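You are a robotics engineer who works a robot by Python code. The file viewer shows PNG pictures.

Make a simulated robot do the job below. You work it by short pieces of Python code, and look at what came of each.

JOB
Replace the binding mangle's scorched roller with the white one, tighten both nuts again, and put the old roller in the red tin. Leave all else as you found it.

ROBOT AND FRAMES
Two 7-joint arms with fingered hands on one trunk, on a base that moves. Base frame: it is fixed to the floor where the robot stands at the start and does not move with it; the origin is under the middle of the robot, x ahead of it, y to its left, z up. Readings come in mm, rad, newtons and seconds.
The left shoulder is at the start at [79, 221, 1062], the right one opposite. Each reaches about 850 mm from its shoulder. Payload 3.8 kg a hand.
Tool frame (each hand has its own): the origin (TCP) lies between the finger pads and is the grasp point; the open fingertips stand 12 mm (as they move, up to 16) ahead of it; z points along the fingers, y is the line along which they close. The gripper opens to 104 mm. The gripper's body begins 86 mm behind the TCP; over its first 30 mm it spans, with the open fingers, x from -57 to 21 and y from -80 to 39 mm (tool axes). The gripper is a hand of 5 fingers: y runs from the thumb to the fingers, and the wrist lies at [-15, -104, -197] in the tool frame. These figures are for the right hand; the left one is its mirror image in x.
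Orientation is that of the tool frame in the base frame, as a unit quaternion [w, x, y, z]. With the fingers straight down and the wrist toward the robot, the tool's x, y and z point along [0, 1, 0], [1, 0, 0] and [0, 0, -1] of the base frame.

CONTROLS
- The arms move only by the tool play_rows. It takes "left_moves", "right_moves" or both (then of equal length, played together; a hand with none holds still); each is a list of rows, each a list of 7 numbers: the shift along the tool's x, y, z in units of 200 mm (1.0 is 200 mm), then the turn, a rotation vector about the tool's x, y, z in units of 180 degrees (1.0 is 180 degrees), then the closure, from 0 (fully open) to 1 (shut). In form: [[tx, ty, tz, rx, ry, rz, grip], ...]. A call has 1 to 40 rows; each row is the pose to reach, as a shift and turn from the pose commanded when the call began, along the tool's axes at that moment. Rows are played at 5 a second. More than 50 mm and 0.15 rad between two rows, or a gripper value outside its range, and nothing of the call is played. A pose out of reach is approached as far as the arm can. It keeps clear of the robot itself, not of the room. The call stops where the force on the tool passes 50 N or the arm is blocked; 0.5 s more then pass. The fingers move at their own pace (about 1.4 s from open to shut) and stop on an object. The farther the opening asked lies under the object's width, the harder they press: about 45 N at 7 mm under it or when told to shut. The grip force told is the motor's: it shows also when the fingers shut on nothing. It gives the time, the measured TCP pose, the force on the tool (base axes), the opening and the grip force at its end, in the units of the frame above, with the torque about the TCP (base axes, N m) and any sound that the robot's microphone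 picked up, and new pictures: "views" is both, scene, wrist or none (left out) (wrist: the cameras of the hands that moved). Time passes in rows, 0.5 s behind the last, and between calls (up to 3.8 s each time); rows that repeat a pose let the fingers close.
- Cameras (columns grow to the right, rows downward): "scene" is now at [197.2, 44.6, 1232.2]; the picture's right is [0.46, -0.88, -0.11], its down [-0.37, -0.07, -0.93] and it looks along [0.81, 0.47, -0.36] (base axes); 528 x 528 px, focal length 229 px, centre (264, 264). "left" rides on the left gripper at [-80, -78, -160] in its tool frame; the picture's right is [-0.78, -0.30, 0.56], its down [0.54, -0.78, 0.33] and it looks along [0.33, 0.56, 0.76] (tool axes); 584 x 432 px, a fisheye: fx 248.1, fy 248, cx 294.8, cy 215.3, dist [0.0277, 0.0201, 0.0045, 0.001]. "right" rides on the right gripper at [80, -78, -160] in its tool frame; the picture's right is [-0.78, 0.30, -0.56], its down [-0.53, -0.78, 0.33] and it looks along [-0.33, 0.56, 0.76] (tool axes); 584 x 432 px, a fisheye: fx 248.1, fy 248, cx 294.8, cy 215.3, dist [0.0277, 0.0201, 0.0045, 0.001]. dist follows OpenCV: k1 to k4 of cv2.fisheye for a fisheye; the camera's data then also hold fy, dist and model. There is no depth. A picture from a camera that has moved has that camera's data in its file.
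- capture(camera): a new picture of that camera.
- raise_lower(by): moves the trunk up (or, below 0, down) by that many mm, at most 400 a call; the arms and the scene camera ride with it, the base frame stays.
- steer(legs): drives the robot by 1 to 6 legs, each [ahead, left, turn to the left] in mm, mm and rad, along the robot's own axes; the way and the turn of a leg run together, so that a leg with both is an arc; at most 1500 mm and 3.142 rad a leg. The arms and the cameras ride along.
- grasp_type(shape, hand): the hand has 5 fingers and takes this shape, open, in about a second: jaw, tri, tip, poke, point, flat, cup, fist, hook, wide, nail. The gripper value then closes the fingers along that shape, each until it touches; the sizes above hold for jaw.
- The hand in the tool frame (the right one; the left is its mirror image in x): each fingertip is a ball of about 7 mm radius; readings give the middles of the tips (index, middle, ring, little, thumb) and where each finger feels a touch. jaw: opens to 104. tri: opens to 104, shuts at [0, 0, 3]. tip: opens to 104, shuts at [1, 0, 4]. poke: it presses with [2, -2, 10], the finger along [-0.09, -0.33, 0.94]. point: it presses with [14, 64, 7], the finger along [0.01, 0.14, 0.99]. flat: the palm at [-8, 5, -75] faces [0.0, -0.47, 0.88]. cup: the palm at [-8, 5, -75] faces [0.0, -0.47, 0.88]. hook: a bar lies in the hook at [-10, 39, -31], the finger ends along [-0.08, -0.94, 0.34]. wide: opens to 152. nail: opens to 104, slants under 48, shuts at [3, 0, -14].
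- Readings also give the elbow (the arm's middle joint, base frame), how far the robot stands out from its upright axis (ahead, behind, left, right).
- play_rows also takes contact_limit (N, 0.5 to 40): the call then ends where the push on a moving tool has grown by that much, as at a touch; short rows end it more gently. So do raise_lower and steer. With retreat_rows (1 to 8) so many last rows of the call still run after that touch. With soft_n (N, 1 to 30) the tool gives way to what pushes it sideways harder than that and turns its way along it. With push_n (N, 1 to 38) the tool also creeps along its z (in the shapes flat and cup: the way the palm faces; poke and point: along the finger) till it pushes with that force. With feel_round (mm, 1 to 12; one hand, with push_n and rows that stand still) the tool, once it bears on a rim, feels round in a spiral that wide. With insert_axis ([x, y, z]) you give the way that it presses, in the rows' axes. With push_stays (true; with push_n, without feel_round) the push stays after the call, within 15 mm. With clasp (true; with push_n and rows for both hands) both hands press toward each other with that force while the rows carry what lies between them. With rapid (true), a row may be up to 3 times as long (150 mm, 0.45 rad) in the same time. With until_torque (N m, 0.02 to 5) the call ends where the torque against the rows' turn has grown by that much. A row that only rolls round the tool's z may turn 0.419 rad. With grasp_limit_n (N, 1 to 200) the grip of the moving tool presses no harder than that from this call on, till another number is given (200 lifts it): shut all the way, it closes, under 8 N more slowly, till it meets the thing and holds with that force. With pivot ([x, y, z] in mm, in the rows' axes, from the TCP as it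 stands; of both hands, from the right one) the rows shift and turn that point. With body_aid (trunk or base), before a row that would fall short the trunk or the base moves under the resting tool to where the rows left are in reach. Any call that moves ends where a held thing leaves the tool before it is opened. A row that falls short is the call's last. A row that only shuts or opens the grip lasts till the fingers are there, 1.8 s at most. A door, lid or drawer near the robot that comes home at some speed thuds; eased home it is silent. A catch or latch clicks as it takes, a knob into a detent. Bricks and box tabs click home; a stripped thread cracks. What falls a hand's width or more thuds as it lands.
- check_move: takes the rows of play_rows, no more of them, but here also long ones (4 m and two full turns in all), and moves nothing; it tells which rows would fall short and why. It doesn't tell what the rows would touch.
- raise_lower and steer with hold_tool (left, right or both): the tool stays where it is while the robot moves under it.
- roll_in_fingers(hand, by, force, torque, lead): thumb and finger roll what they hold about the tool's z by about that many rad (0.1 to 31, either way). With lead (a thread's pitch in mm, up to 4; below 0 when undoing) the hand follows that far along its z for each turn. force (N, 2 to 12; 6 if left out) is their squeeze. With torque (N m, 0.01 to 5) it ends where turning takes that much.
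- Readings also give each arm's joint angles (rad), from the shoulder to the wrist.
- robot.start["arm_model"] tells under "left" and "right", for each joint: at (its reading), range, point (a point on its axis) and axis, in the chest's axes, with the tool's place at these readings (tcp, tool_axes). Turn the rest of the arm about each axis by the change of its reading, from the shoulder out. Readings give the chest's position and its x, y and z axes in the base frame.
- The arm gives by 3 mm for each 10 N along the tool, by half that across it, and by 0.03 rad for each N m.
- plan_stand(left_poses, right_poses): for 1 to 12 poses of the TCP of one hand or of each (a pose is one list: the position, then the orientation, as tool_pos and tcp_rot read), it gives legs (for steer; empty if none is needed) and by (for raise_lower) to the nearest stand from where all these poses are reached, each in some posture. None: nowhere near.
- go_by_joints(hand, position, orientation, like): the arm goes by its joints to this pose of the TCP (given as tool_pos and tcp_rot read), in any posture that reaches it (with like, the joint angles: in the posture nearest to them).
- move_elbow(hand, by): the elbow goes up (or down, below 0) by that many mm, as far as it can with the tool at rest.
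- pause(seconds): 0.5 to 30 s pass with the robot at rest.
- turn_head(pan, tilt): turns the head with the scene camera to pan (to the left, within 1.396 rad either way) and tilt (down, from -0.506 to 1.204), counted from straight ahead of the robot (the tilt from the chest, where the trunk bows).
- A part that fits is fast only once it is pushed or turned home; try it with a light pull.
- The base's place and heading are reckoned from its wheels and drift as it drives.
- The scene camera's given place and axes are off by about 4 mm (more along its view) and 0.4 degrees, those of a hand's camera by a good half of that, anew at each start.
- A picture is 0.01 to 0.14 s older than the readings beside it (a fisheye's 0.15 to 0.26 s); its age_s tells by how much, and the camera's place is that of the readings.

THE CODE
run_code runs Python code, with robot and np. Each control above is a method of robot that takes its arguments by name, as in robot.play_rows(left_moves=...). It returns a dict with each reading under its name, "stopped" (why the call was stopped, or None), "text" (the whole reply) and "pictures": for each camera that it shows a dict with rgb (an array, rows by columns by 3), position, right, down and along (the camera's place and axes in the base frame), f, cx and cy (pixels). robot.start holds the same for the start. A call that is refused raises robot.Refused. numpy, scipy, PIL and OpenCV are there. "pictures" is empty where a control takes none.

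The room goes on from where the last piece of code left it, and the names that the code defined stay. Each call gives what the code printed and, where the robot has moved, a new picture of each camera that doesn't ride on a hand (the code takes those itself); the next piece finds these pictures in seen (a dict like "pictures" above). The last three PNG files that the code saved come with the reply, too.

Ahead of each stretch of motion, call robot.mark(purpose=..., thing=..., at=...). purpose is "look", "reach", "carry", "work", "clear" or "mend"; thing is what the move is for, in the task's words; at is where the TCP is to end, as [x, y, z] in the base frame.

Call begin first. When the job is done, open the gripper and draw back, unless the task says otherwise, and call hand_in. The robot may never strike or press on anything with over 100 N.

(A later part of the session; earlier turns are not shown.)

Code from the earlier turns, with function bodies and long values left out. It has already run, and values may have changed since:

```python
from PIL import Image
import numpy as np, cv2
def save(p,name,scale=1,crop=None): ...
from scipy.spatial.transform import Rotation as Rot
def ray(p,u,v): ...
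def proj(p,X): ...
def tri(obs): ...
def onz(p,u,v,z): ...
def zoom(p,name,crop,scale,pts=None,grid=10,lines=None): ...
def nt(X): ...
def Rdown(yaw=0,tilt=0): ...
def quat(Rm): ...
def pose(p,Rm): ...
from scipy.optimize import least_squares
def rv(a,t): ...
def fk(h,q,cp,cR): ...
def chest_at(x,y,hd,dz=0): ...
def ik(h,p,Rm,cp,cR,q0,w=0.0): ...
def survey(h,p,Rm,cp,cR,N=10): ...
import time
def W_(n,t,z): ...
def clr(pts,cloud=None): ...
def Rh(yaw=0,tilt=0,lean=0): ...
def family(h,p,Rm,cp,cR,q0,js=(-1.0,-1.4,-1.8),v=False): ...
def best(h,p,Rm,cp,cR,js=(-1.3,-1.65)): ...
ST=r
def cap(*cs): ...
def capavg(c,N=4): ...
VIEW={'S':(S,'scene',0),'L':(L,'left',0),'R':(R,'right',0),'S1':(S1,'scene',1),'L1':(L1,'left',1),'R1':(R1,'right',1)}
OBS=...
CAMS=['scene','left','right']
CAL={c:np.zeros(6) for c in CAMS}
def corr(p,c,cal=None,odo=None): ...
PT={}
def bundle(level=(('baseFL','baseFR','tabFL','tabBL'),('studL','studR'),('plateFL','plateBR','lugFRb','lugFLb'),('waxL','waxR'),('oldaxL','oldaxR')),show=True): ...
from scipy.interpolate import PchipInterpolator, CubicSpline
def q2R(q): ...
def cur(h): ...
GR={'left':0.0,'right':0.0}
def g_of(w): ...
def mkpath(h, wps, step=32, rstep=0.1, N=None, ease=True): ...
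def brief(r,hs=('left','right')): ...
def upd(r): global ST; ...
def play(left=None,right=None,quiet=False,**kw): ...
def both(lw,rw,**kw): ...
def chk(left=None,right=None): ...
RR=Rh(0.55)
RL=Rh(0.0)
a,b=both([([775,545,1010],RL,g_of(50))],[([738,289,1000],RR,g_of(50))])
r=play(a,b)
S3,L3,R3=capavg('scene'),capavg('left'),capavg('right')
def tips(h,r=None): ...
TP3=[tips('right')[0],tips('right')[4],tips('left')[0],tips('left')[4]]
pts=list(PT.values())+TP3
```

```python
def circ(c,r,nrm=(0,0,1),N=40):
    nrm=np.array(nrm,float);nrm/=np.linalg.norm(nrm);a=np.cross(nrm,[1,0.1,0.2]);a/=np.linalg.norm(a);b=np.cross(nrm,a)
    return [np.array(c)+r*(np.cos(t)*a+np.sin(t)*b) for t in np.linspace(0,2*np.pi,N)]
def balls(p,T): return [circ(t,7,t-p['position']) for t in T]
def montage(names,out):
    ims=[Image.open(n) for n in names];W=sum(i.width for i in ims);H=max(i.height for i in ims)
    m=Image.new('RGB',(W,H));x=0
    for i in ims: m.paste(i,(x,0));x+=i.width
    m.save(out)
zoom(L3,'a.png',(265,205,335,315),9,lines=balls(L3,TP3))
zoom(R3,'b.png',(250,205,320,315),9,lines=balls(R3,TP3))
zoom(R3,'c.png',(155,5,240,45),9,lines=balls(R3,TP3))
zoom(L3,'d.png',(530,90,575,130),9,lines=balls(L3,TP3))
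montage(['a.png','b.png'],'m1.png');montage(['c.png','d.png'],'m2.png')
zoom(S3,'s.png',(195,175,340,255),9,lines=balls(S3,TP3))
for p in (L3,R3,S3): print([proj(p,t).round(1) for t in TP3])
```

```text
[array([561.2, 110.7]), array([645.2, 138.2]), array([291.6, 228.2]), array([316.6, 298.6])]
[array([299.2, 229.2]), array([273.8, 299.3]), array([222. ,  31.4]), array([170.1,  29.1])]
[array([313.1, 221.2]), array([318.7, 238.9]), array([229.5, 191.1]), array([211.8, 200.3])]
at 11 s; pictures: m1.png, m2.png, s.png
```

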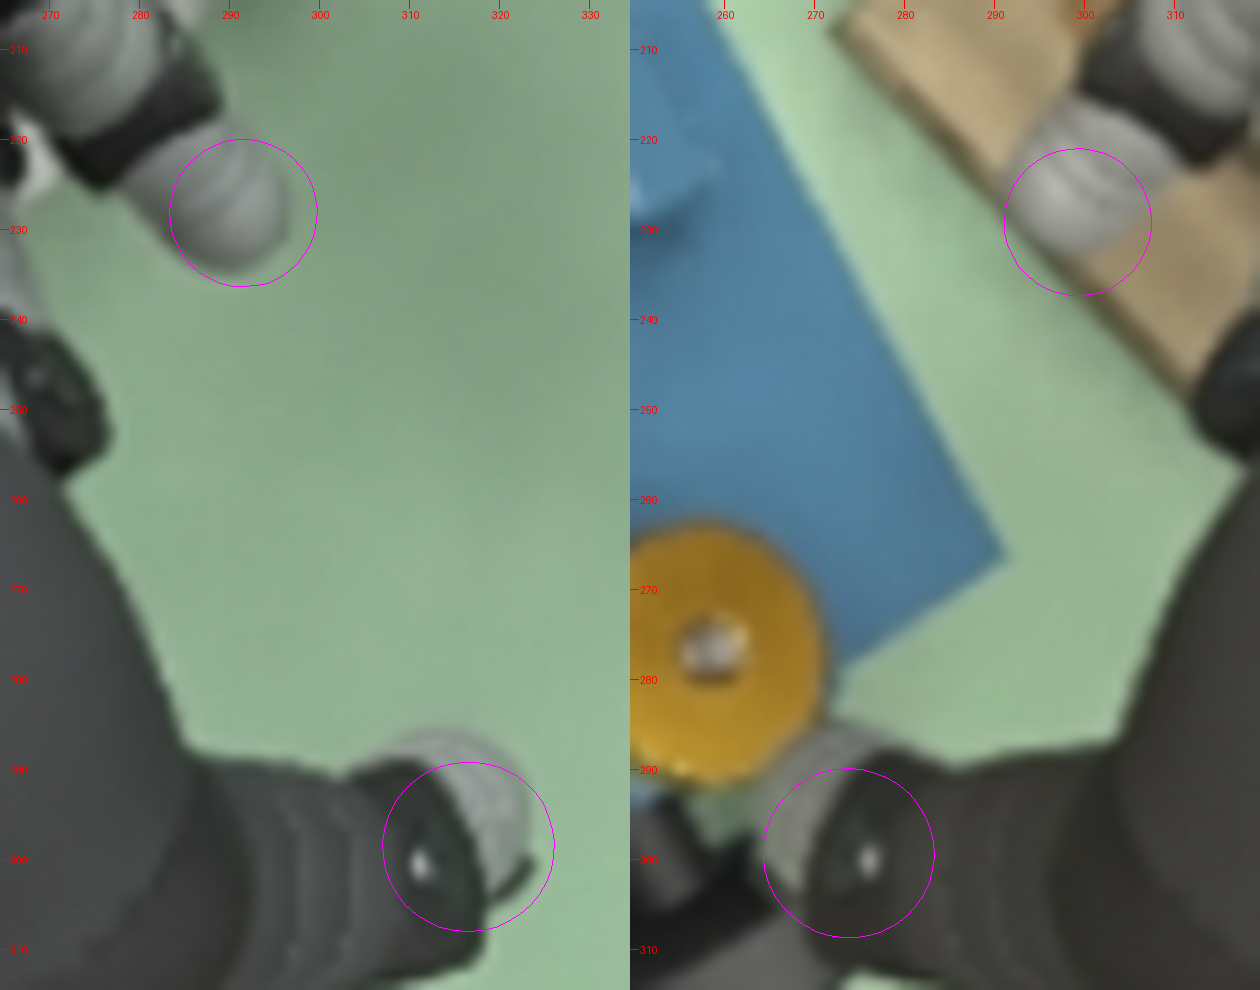

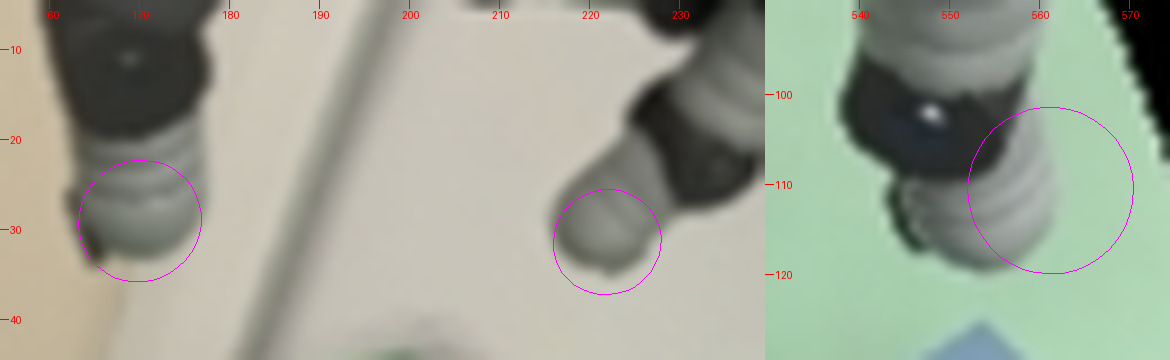

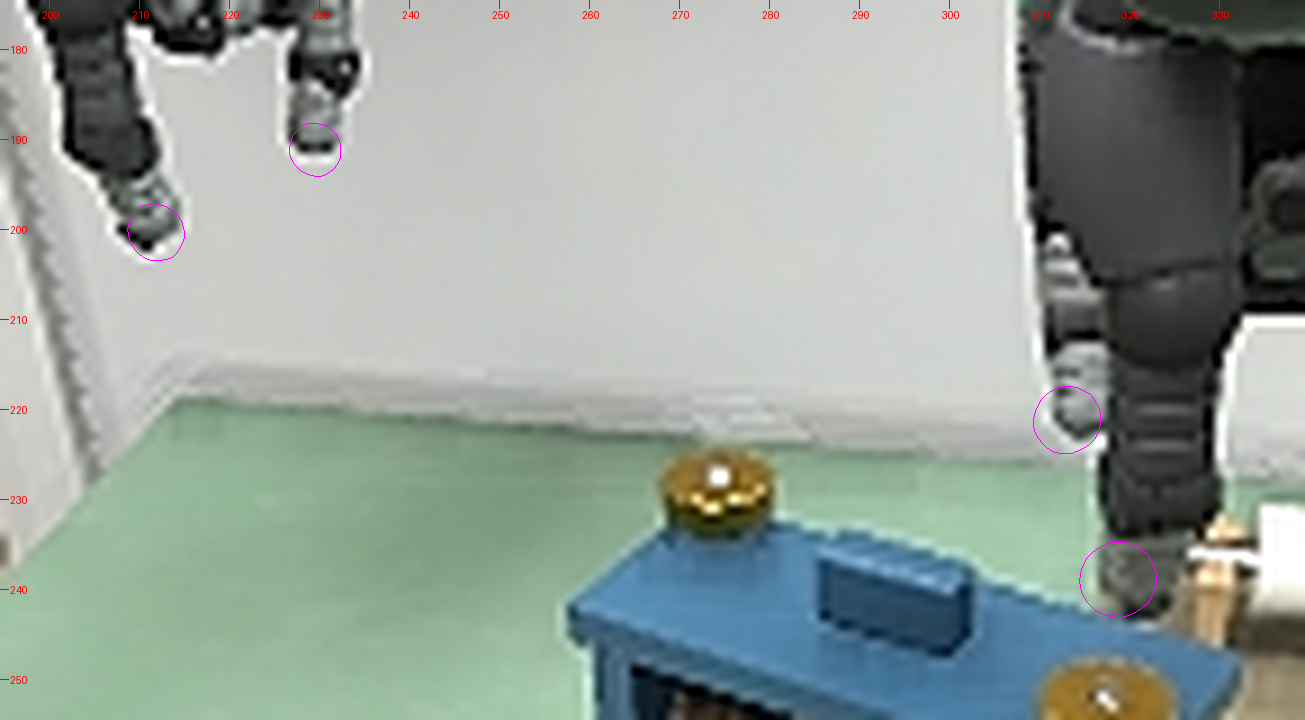

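```python
VIEW.update({'L3':(L3,'left',1),'R3':(R3,'right',1),'S3':(S3,'scene',1)})
def addobs(v,d):
    for n,uv in d.items(): OBS.setdefault(n,{})[v]=uv
addobs('R3',dict(studL=(233.2,156.8),studR=(259.2,276.2),plateFL=(185,164.8),plateBR=(291.3,266.3),baseFL=(143.7,199.5),baseFR=(207,324.3),lugFLb=(226.7,204.3),lugFRb=(243,233.5),boardBL=(305.7,171.3),waxL=(308.5,192.8)))
addobs('L3',dict(studL=(460.3,189.7),plateFL=(476.7,246),plateBR=(553.7,125),lugFLb=(512,194.3),baseFL=(463,294),boardBL=(390,121.3),boardFR=(506,75.5),waxL=(423,113.7),waxR=(469.3,59.7),oldaxL=(457.5,230)))
addobs('S3',dict(studL=(274.3,227.4),studR=(317.3,252),plateFL=(257.5,242),plateBR=(332.7,247.7),baseFR=(319,319.7),waxL=(326.3,235.8),waxR=(383.3,240.8)))
KNOWN=[('L3',TP3[2],(288.7,226.5),1.5),('L3',TP3[3],(314.2,295.2),1.5),('R3',TP3[0],(299.5,224.8),1.5),('R3',TP3[1],(273.0,294.0),1.5)]
VV={}
def bundle(level=(('baseFL','baseFR','tabFL','tabBL'),('studL','studR'),('plateFL','plateBR','lugFRb','lugFLb'),('waxL','waxR'),('oldaxL','oldaxR')),show=True,sv=2.0,sr=.003):
    names=list(OBS);vn=list(VIEW)
    X0=[tri([(VIEW[v][0],*uv) for v,uv in OBS[n].items()])[0] for n in names]
    def unpack(x):
        cal={c:x[6*i:6*i+6] for i,c in enumerate(CAMS)};odo=x[18:21]
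        vv=x[21:21+6*len(vn)].reshape(-1,6);X=x[21+6*len(vn):].reshape(-1,3);return cal,odo,vv,X
    def f(x,det=False):
        cal,odo,vv,X=unpack(x);res=[];D={}
        V={v:corr(VIEW[v][0],VIEW[v][1],cal[VIEW[v][1]]+vv[i],odo if VIEW[v][2]==0 else None) for i,v in enumerate(vn)}
        for n,Xi in zip(names,X):
            for v,uv in OBS[n].items():
                e=proj(V[v],Xi)-np.array(uv);res+=list(e/(0.3 if n.startswith('stud') else 0.6));D[n,v]=e
        if det: return D
        for v,Xk,uv,s in KNOWN:
            res+=list((proj(corr(VIEW[v][0],VIEW[v][1],cal[VIEW[v][1]]),Xk)-np.array(uv))/s)
        for c in CAMS:
            s=(2.5,2.5,4,.005,.005,.005) if c=='scene' else (1.4,1.4,2.2,.003,.003,.003)
            res+=list(cal[c]/np.array(s))
        res+=list(odo/np.array([5,5,.01]))
        for i,v in enumerate(vn):
            k=0.3 if VIEW[v][1]=='scene' else 1
            res+=list(vv[i]/(k*np.array([sv]*3+[sr]*3)))
        for g in level:
            z=np.array([X[names.index(n)][2] for n in g if n in names]);res+=list((z-z.mean())/0.4)
        return np.array(res)
    x0=np.r_[np.zeros(21+6*len(vn)),np.ravel(X0)]
    s=least_squares(f,x0,x_scale='jac',max_nfev=12)
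    cal,odo,vv,X=unpack(s.x)
    for c in CAMS: CAL[c]=cal[c].copy()
    for n,Xi in zip(names,X): PT[n]=Xi.copy()
    for i,v in enumerate(vn): VV[v]=vv[i].copy()
    if show:
        print('cost',s.cost,len(s.fun))
        for c in CAMS: print(c,cal[c][:3].round(1),cal[c][3:].round(4))
        for v in vn: print(v,VV[v][:3].round(1),VV[v][3:].round(4))
        print('odo',odo.round(3));D=f(s.x,True)
        for n in names: print(n,PT[n].round(1),' '.join(f"{v}:{np.linalg.norm(D[n,v]):.1f}" for v in OBS[n]))
bundle()
def seenby(v,X):
    # where the point lies in the frame of this view's arm readings
    p,c,_=VIEW[v];a=corr(p,c,CAL[c]+VV[v]);b=corr(p,c,CAL[c])
    Ma=np.array([a['right'],a['down'],a['along']]).T;Mb=np.array([b['right'],b['down'],b['along']]).T
    return (b['position']+Mb@Ma.T@(X-a['position'])).round(1)
for n in ['studR','studL','plateBR']: print(n,seenby('R3',PT[n]),seenby('L3',PT[n]))
```

```text
cost 61.15644008227003 321
scene [ 0.1 -1.5 11.5] [-0.0056 -0.0039 -0.0045]
left [ 1.2  1.6 -2.7] [0.0003 0.0016 0.0013]
right [ 0.   2.4 -0.8] [-0.0044  0.0036  0.0017]
S [0.2 0.3 0.1] [-0.0004  0.0004  0.0002]
L [-1.6  1.9 -0.4] [-0.0009 -0.     -0.001 ]
R [ 0.6 -0.4 -0.6] [ 0.0005  0.0002 -0.0016]
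S1 [-0.1 -0.2  0.1] [ 0.0001 -0.0004 -0.0003]
L1 [ 2.7  1.  -2.5] [0.0029 0.0012 0.0031]
R1 [ 2.1  4.7 -0.9] [-0.0049  0.0036  0.003 ]
L3 [-1.5  0.1  0.9] [-0.0016 -0.0009 -0.0007]
R3 [-0.5 -2.2  1.5] [0.0013 0.0009 0.0004]
S3 [-0.1 -0.2  0.1] [ 0.0001 -0.0001 -0.0001]
odo [-1.501  1.563 -0.009]
studL [775.7 403.1 950. ] S:0.2 L:0.1 R:0.1 S1:0.4 L1:0.1 R1:0.4 R3:0.0 L3:0.3 S3:0.1
studR [732.3 285.  949.7] S:0.3 L:0.1 R:0.2 S1:0.2 L1:0.2 R1:0.4 R3:0.0 S3:0.1
baseFL [699.8 441.1 818.7] S:0.1 L:0.6 R:0.0 S1:1.0 L1:0.2 R1:0.8 R3:0.5 L3:0.3
baseFR [690.8 253.1 818.4] S:0.3 L:0.3 R:0.4 S1:0.2 L1:0.4 R1:0.2 R3:0.7 S3:0.2
plateFL [728.  417.  936.4] S:0.3 L:0.7 R:0.1 S1:0.1 L1:0.4 R1:0.4 R3:0.3 L3:0.4 S3:0.4
plateBR [778.1 271.3 936.3] S:0.4 L:0.2 R:0.3 S1:0.7 L1:0.4 R1:0.3 R3:0.2 L3:0.7 S3:0.5
lugFRb [748.  327.7 936.7] S:0.5 L:0.3 R:0.3 S1:0.4 L1:0.4 R1:0.2 R3:0.1
lugFLb [748.7 361.4 936.9] S:1.0 L:0.4 R:0.7 S1:0.1 L1:0.7 R1:0.2 R3:0.2 L3:0.6
lugFLt [749.8 360.9 953.3] S1:0.4 L1:1.1 R1:0.4 R:0.8
lugFRt [747.5 327.5 953.9] S1:0.3 L1:0.2 R1:0.2 R:0.4
boardFR [941.2 154.8 820.1] S:0.3 L:0.4 R:0.3 S1:0.4 R1:0.5 L3:0.4
boardBL [998.4 380.6 825.6] R:0.6 S1:0.1 L1:0.2 R1:0.1 R3:0.4 L3:0.3
waxL [946.7 338.8 852.7] S:0.2 R:0.1 S1:0.1 R1:1.2 R3:0.5 L3:0.7 S3:0.4
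waxR [989.7 196.5 852.7] S:0.2 R:0.2 S1:0.3 L3:0.2 S3:0.2
oldaxR [749.9 270.5 900.6] S:0.5 R:0.1 S1:0.2
oldaxL [757.9 417.1 900.6] L:0.2 L1:0.7 L3:0.5
tabFL [355.1 586.1 818.4] S:0.6 S1:0.2 L1:0.3
tabBL [933.  760.1 818.3] S:0.7 L:0.2 S1:0.6 L1:1.3 R1:0.8
studR [730.4 282.7 950.2] [731.2 283.3 949.7]
studL [773.9 400.8 950.4] [774.8 401.3 950. ]
plateBR [776.2 269.  936.8] [777.  269.5 936.4]
at 11 s; pictures: none, as the robot has not moved
```

```python
robot.mark(purpose="reach",thing="right nut",at=[730,283,951])
r=play(right=mkpath('right',[([731,283.3,972],RR,g_of(46)),([730.4,282.7,951.5],RR,g_of(44))],step=14))
print(r['right_fingertips'])
R4,S4,L4=capavg('right'),capavg('scene'),capavg('left')
p,Rm=cur('right')
R4c=corr(R4,'right')
zoom(R4c,'r.png',(240,205,340,315),11,lines=balls(R4c,[tips('right')[0],tips('right')[4]])+[circ([p[0],p[1],947.5],14)],pts=[[p[0],p[1],950.2]])
zoom(S4,'s.png',(290,215,350,285),14)
zoom(R4c,'r2.png',(130,90,380,350),5)
```

```text
t 12.3 stopped: None
right [730.2, 283.5, 951.8] [-0.002, 0.485, 0.874, -0.003] F [0.1, -1.2, -0.1] M [0.0, -0.02, 0.02] w 44.7 gf 0.0
   q [1.887, 0.398, -1.4, 1.707, -2.035, 1.436, -2.089] elbow [638.4, -107.7, 1087.8]
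  > right joints allow a turn about the tool's z of: [1.92, -0.698]
[[-0.1, 29.0, 4.1], [-9.2, -5.0, -47.0], [-24.7, -7.0, -54.2], [-35.3, -9.3, -61.9], [0.6, -30.5, 3.2]]
at 12 s; pictures: scene, r.png, s.png, r2.png
```

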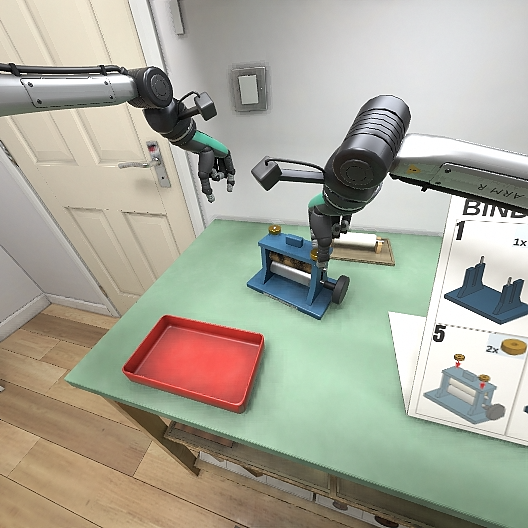

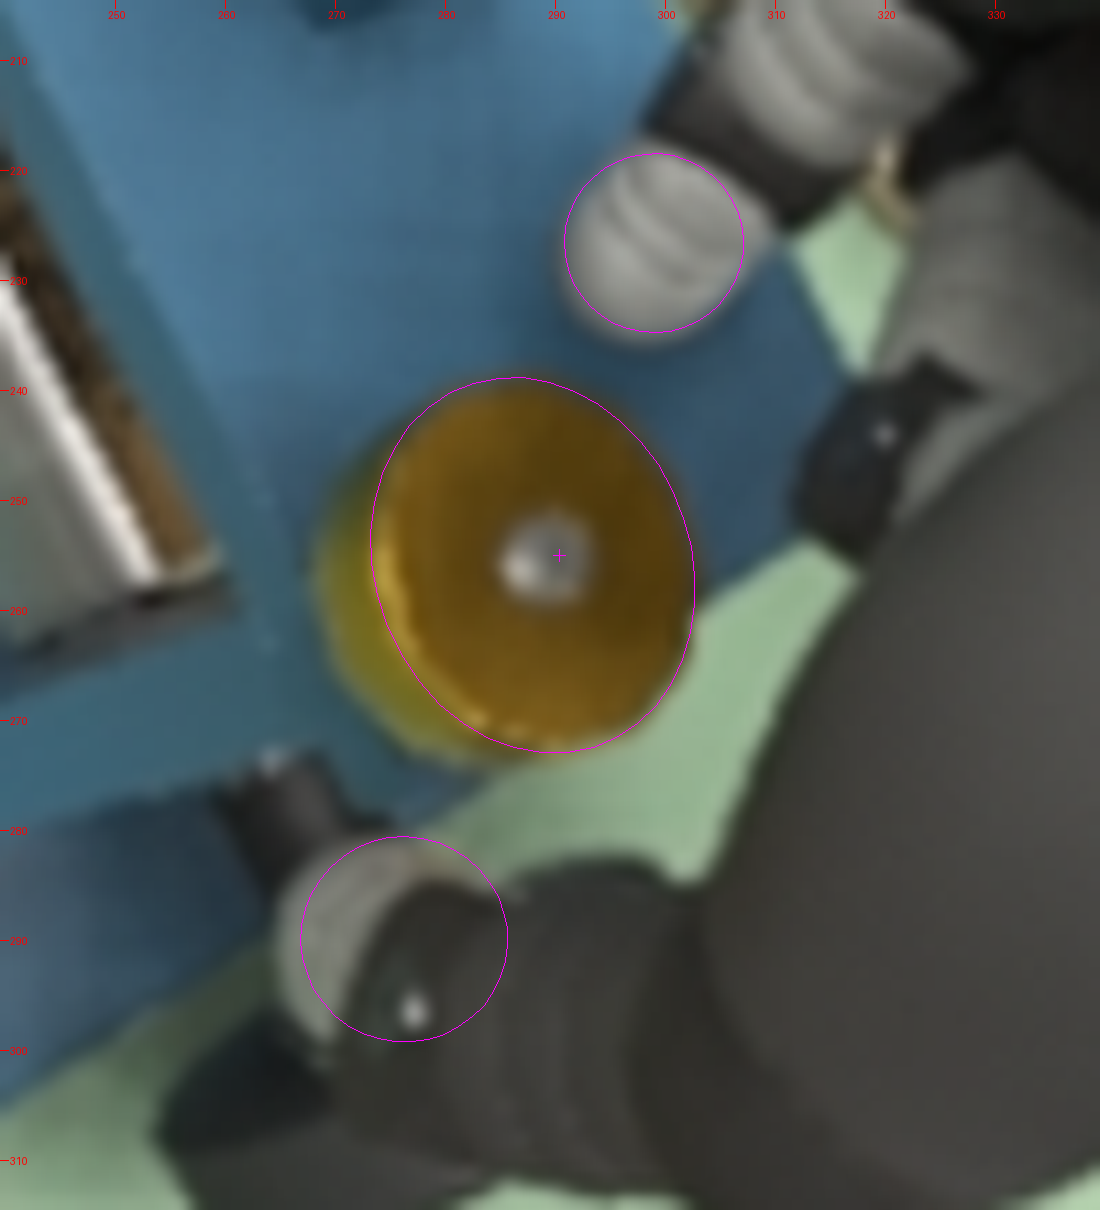

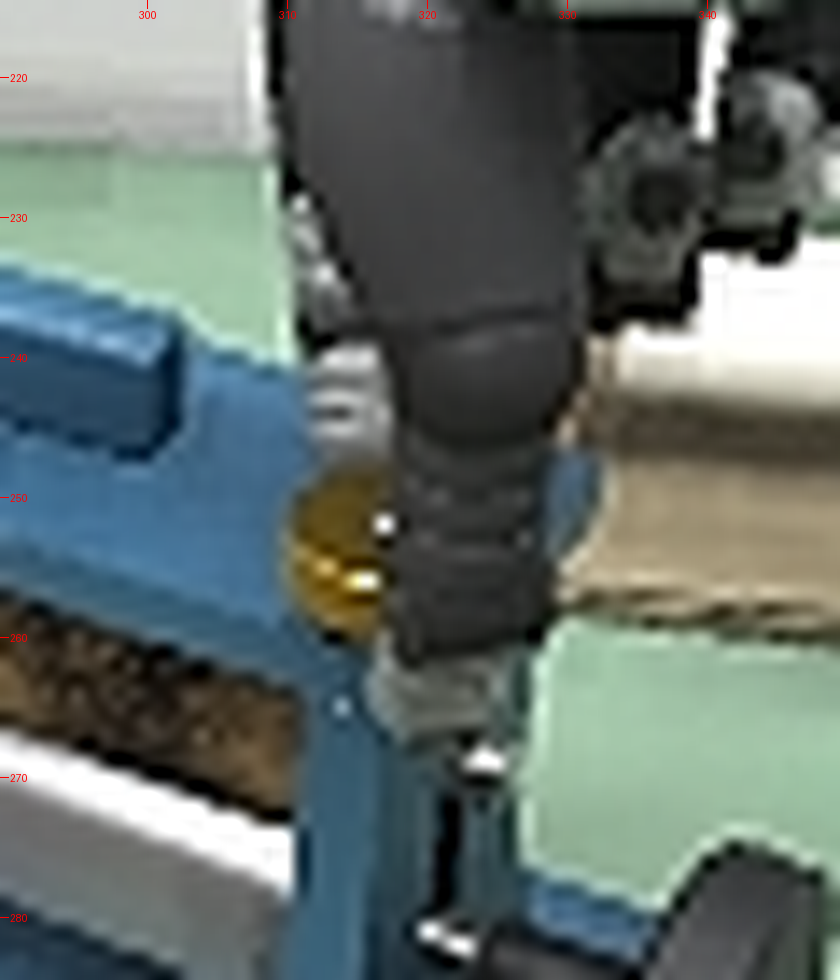

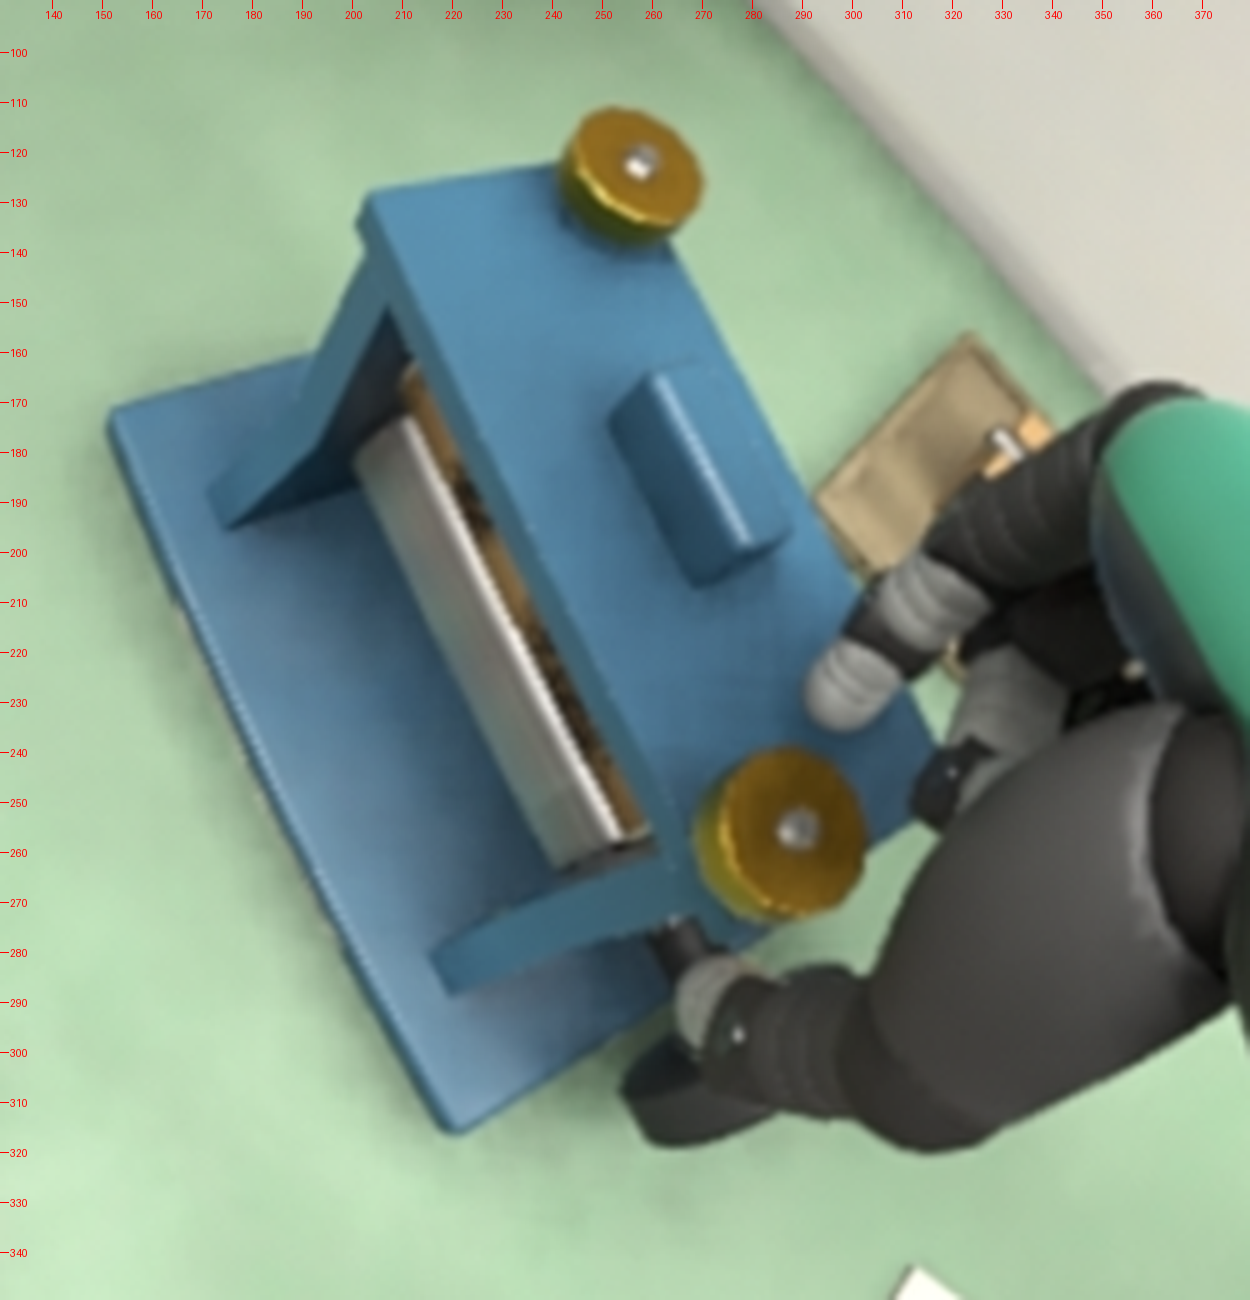

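```python
def zrows(d,n,g,x=0,y=0): return [[x*(i+1)/n/200,y*(i+1)/n/200,d*(i+1)/n/200,0,0,0,g] for i in range(n)]
robot.mark(purpose="reach",thing="right nut",at=[730,283,947])
g=GR['right']
r=play(right=zrows(9,9,g),contact_limit=2.5)
print(r['right_fingertips'])
```

```text
t 13.7 stopped: stopped in row 4 (right hand): the force on the tool changed by as much as was asked; the commanded pose now lies on the row's line, as far along as the tool got
right [732.4, 282.8, 950.5] [-0.002, 0.486, 0.874, -0.003] F [0.3, -0.8, 1.8] M [0.01, -0.04, -0.03] w 45.0 gf 0.0
   q [1.885, 0.396, -1.401, 1.703, -2.039, 1.433, -2.089] elbow [639.2, -109.9, 1087.6]
  > right_touch: [[3.1, 31.0, 12.2], -, -, -, -]
  > right joints allow a turn about the tool's z of: [1.92, -0.698]
  > stopped in row 4 (right hand): the force on the tool changed by as much as was asked; the commanded pose now lies on the row's line, as far along as the tool got
[[-0.1, 29.0, 4.1], [-9.2, -5.0, -47.0], [-24.7, -7.0, -54.2], [-35.3, -9.3, -61.9], [0.6, -30.5, 3.2]]
at 14 s; pictures: scene
```

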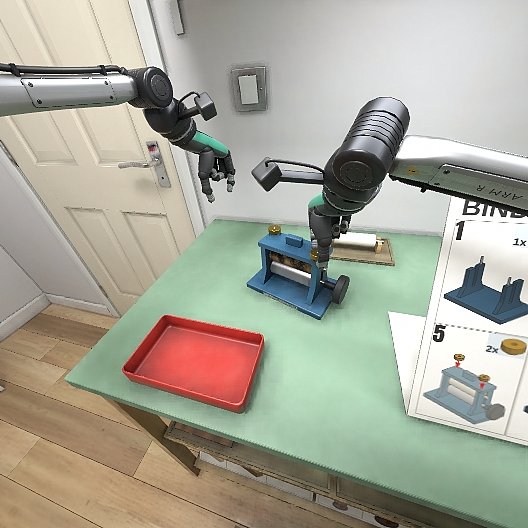

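```python
def nutview(h,name,ztop,r_=14,pic=None,sc=11):
    P_=corr(capavg(h) if pic is None else pic,h);p,Rm=cur(h)
    c=p+Rm[:,2]*(p[2]-ztop)
    u,v=proj(P_,p).round().astype(int)
    zoom(P_,name,(u-50,v-52,u+50,v+55),sc,lines=balls(P_,[tips(h)[0],tips(h)[4]])+[circ(c,r_)],pts=[c])
    return P_
R5=nutview('right','r.png',950.0)
def nutfit(P_,guess,r_=14,thr=None):
    pass
print(ST['chest position'])
```

```text
[242.5, 92.2, 1071.4]
at 14 s; pictures: r.png
```

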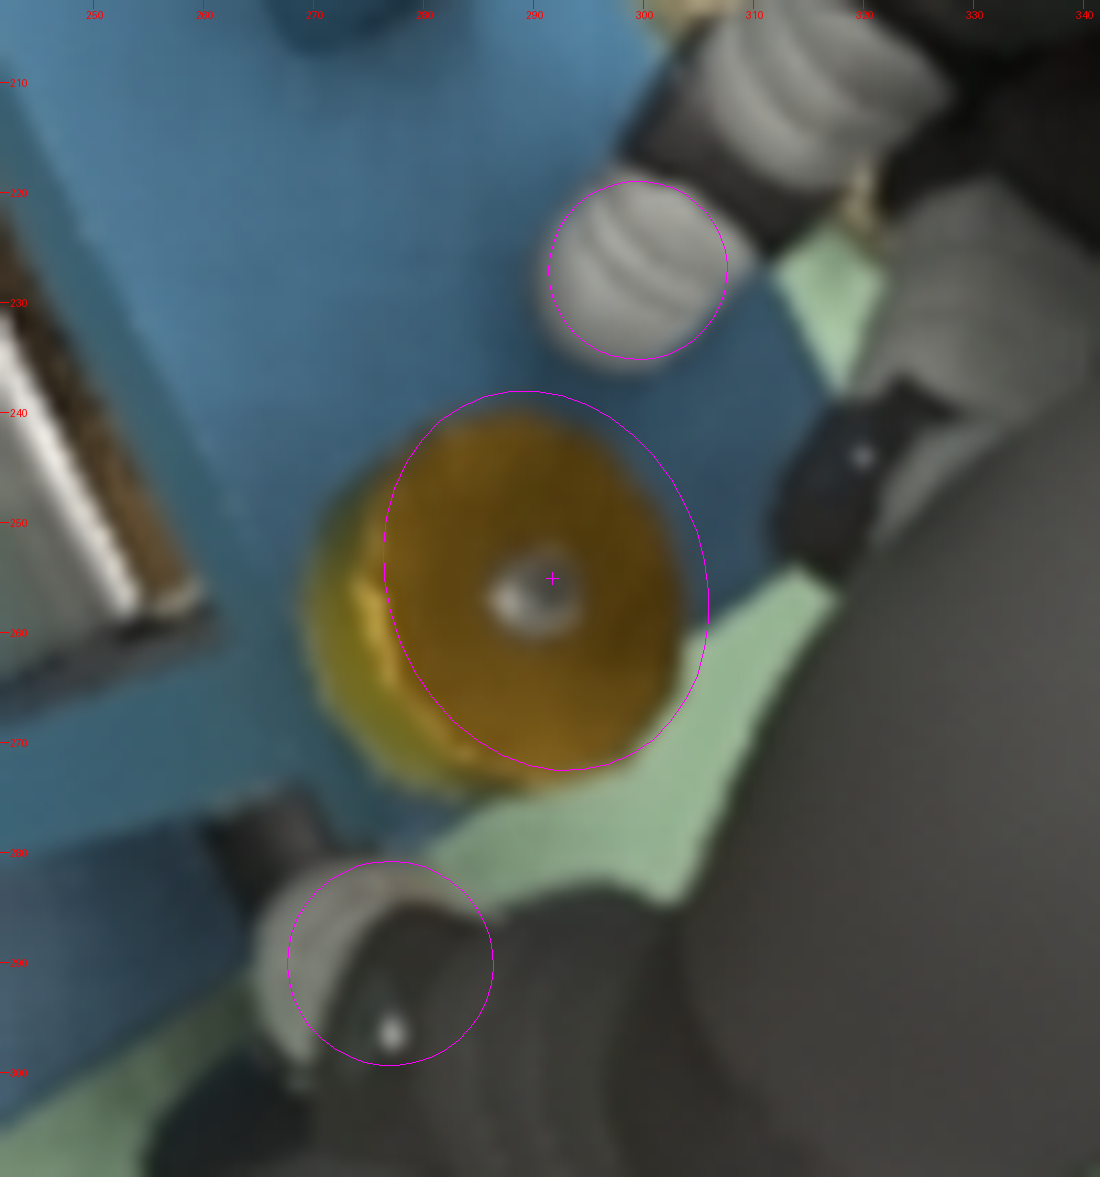

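```python
robot.mark(purpose="work",thing="right nut",at=[731,283,953])
r=play(right=[[0.3/200,-0.4/200,-0.8/200,0,0,0,g_of(34)]]*2)
r=upd(robot.roll_in_fingers(hand='right',by=-12.6,force=8,lead=-1.0))
brief(r,['right']);print(r['right_fingertips'])
R5=nutview('right','r.png',ST['right_tool_pos'][2]-1)
```

```text
t 14.9 stopped: None
right [731.2, 283.1, 951.2] [-0.002, 0.485, 0.874, -0.003] F [0.3, 1.1, -0.2] M [0.0, 0.01, 0.01] w 33.9 gf 0.1
   q [1.887, 0.396, -1.4, 1.703, -2.035, 1.435, -2.091] elbow [638.2, -106.3, 1087.4]
  > right joints allow a turn about the tool's z of: [1.92, -0.698]
t 80.2 stopped: None
right [730.5, 283.7, 953.6] [-0.001, 0.322, 0.947, -0.002] F [-0.1, -1.2, 0.4] M [-0.03, 0.0, -0.01] w 37.0 gf 0.1
   q [1.913, 0.469, -1.428, 1.684, -1.838, 1.222, -2.494] elbow [637.4, -131.1, 1089.5]
  > left_mean force: [-0.08, -0.03, 0.14]
  > right_mean force: [0.31, 0.23, -0.29]
  > fingers rolled: -6.632
  > strokes: 6
[[-0.1, 25.7, 4.0], [-9.7, -4.4, -47.4], [-25.2, -6.5, -55.9], [-36.1, -7.7, -62.5], [-0.1, -25.6, 3.5]]
at 80 s; pictures: scene, r.png
```

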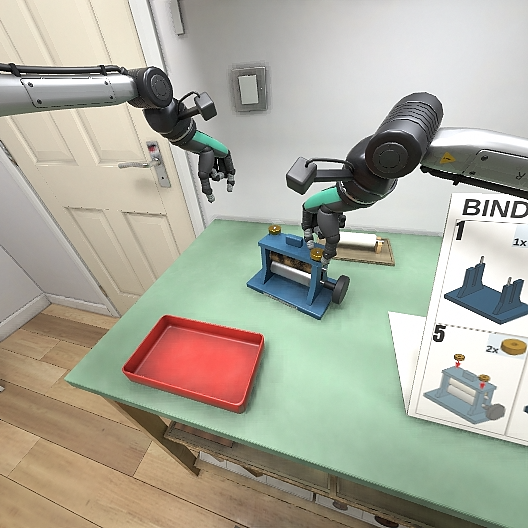

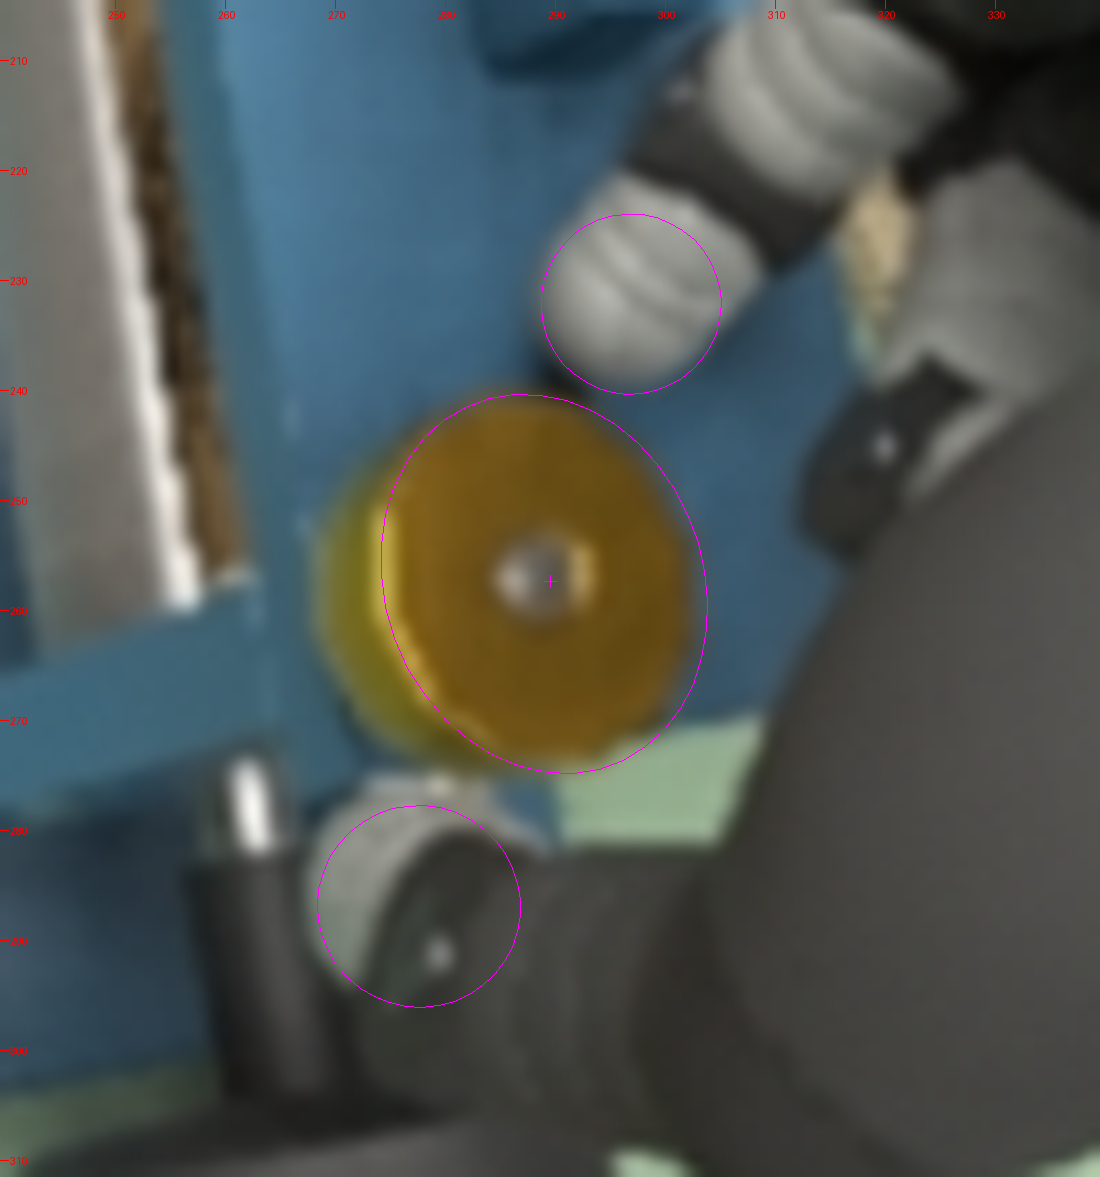

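```python
print(r['text']);print([k for k in r if k not in robot.start])
S5=capavg('scene');L5=capavg('left')
zoom(S3,'a.png',(300,235,335,275),18);zoom(S5,'b.png',(300,235,335,275),18);montage(['a.png','b.png'],'m1.png')
zoom(L3,'a.png',(545,125,584,190),14);zoom(L5,'b.png',(545,125,584,190),14);montage(['a.png','b.png'],'m2.png')
```

```text
time: 80.2
left_tool_pos: [775.7, 544.8, 1009.1]
left_tcp_rot: [0.0, 0.705, 0.709, -0.001]
left_wrist_force: [0.7, -0.2, 0.8]
left_mean force: [-0.08, -0.03, 0.14]
left_moment: [0.0, 0.0, -0.01]
left_gripper_width: 50.7
left_gripper_force: 0.0
left_shape: tip
left_fingertips: [[-0.4, 31.9, 3.5], [8.1, -3.6, -48.3], [24.8, -7.2, -54.8], [37.2, -7.7, -61.4], [-0.5, -32.8, 2.8]]
left_joint angles: [-0.62, 2.41, 0.848, 1.241, 2.094, -0.915, 0.028]
left_elbow: [342.9, 540.8, 1200.7]
right_tool_pos: [730.5, 283.7, 953.6]
right_tcp_rot: [-0.001, 0.322, 0.947, -0.002]
right_wrist_force: [-0.1, -1.2, 0.4]
right_mean force: [0.31, 0.23, -0.29]
right_moment: [-0.03, 0.0, -0.01]
right_gripper_width: 37.0
right_gripper_force: 0.1
right_shape: tip
right_fingertips: [[-0.1, 25.7, 4.0], [-9.7, -4.4, -47.4], [-25.2, -6.5, -55.9], [-36.1, -7.7, -62.5], [-0.1, -25.6, 3.5]]
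right_joint angles: [1.913, 0.469, -1.428, 1.684, -1.838, 1.222, -2.494]
right_elbow: [637.4, -131.1, 1089.5]
trunk travel left (down, up): [-149.0, 307.0]
robot x, y, heading: [200.1, 76.1, 0.299]
stands out: [736.0, 376.0, 475.0, 393.0]
chest position: [242.6, 92.4, 1071.5]
chest axes: [[0.9264, 0.2865, -0.2444], [-0.2955, 0.9553, -0.0001], [0.2335, 0.0723, 0.9697]]
head pan, tilt: [0.271, 0.421]
fingers rolled: -6.632
strokes: 6
['left_mean force', 'right_mean force', 'fingers rolled', 'strokes']
at 80 s; pictures: a.png, b.png, m2.png
```

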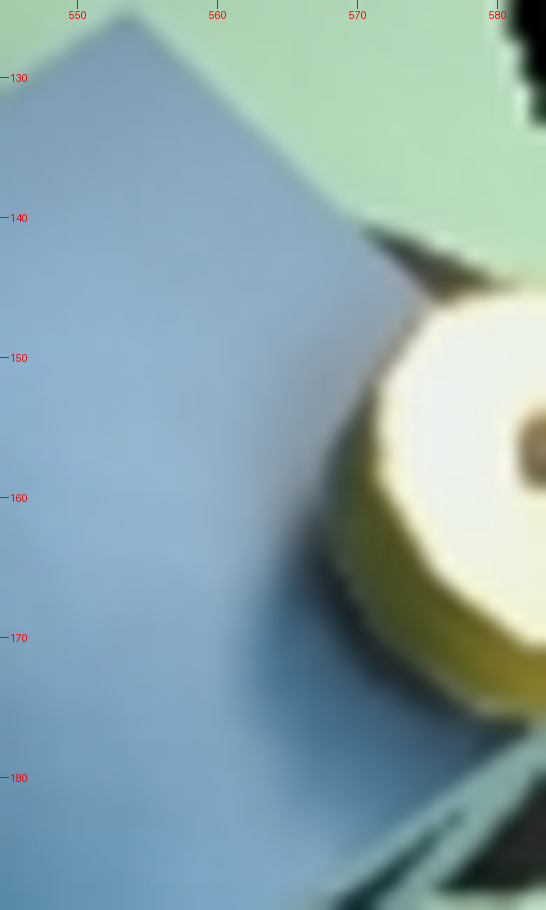

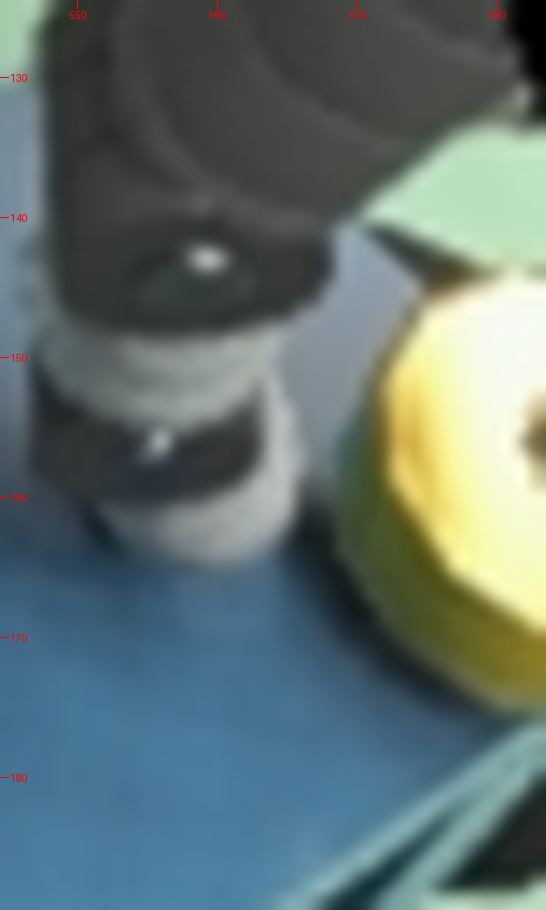

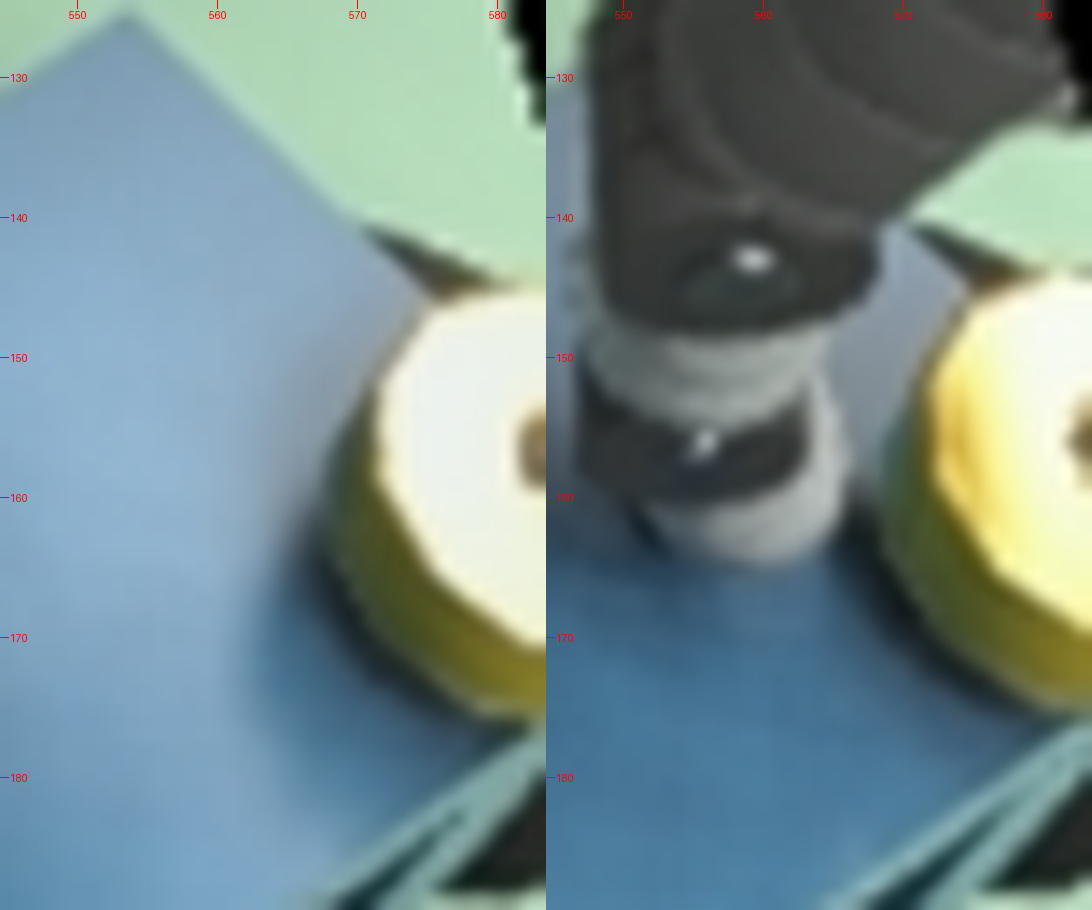

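```python
def yaw_of(h):
    Rm=cur(h)[1];return float(np.arctan2(Rm[1,1],Rm[0,1]))
def roll(h,**kw):
    t0=time.time();r=upd(robot.roll_in_fingers(hand=h,**kw));brief(r,[h]);print('   yaw',round(yaw_of(h),3),'wall',round(time.time()-t0,1));return r
r=roll('right',by=-31,force=8,lead=-1.5)
R5=nutview('right','r.png',ST['right_tool_pos'][2]-1)
S6=capavg('scene');L6=capavg('left')
zoom(S3,'a.png',(300,235,335,275),14);zoom(S6,'b.png',(300,235,335,275),14);zoom(L6,'c.png',(545,125,584,190),9);montage(['a.png','b.png','c.png'],'m1.png')
R5=nutview('right','r.png',ST['right_tool_pos'][2]-1);Image.open('m1.png').save('m2.png')
```

```text
t 145.0 stopped: None
right [729.8, 283.4, 957.3] [-0.003, 0.32, 0.947, -0.006] F [-0.4, 0.1, 0.2] M [0.01, 0.01, 0.02] w 33.8 gf 0.0
   q [1.939, 0.464, -1.447, 1.672, -1.808, 1.215, -2.501] elbow [636.0, -128.4, 1099.1]
  > left_mean force: [0.02, 0.16, 0.22]
  > right_mean force: [0.0, -0.13, -0.4]
  > fingers rolled: -6.283
  > strokes: 6
   yaw 0.919 wall 75.3
at 145 s; pictures: scene, m1.png, r.png, m2.png
```

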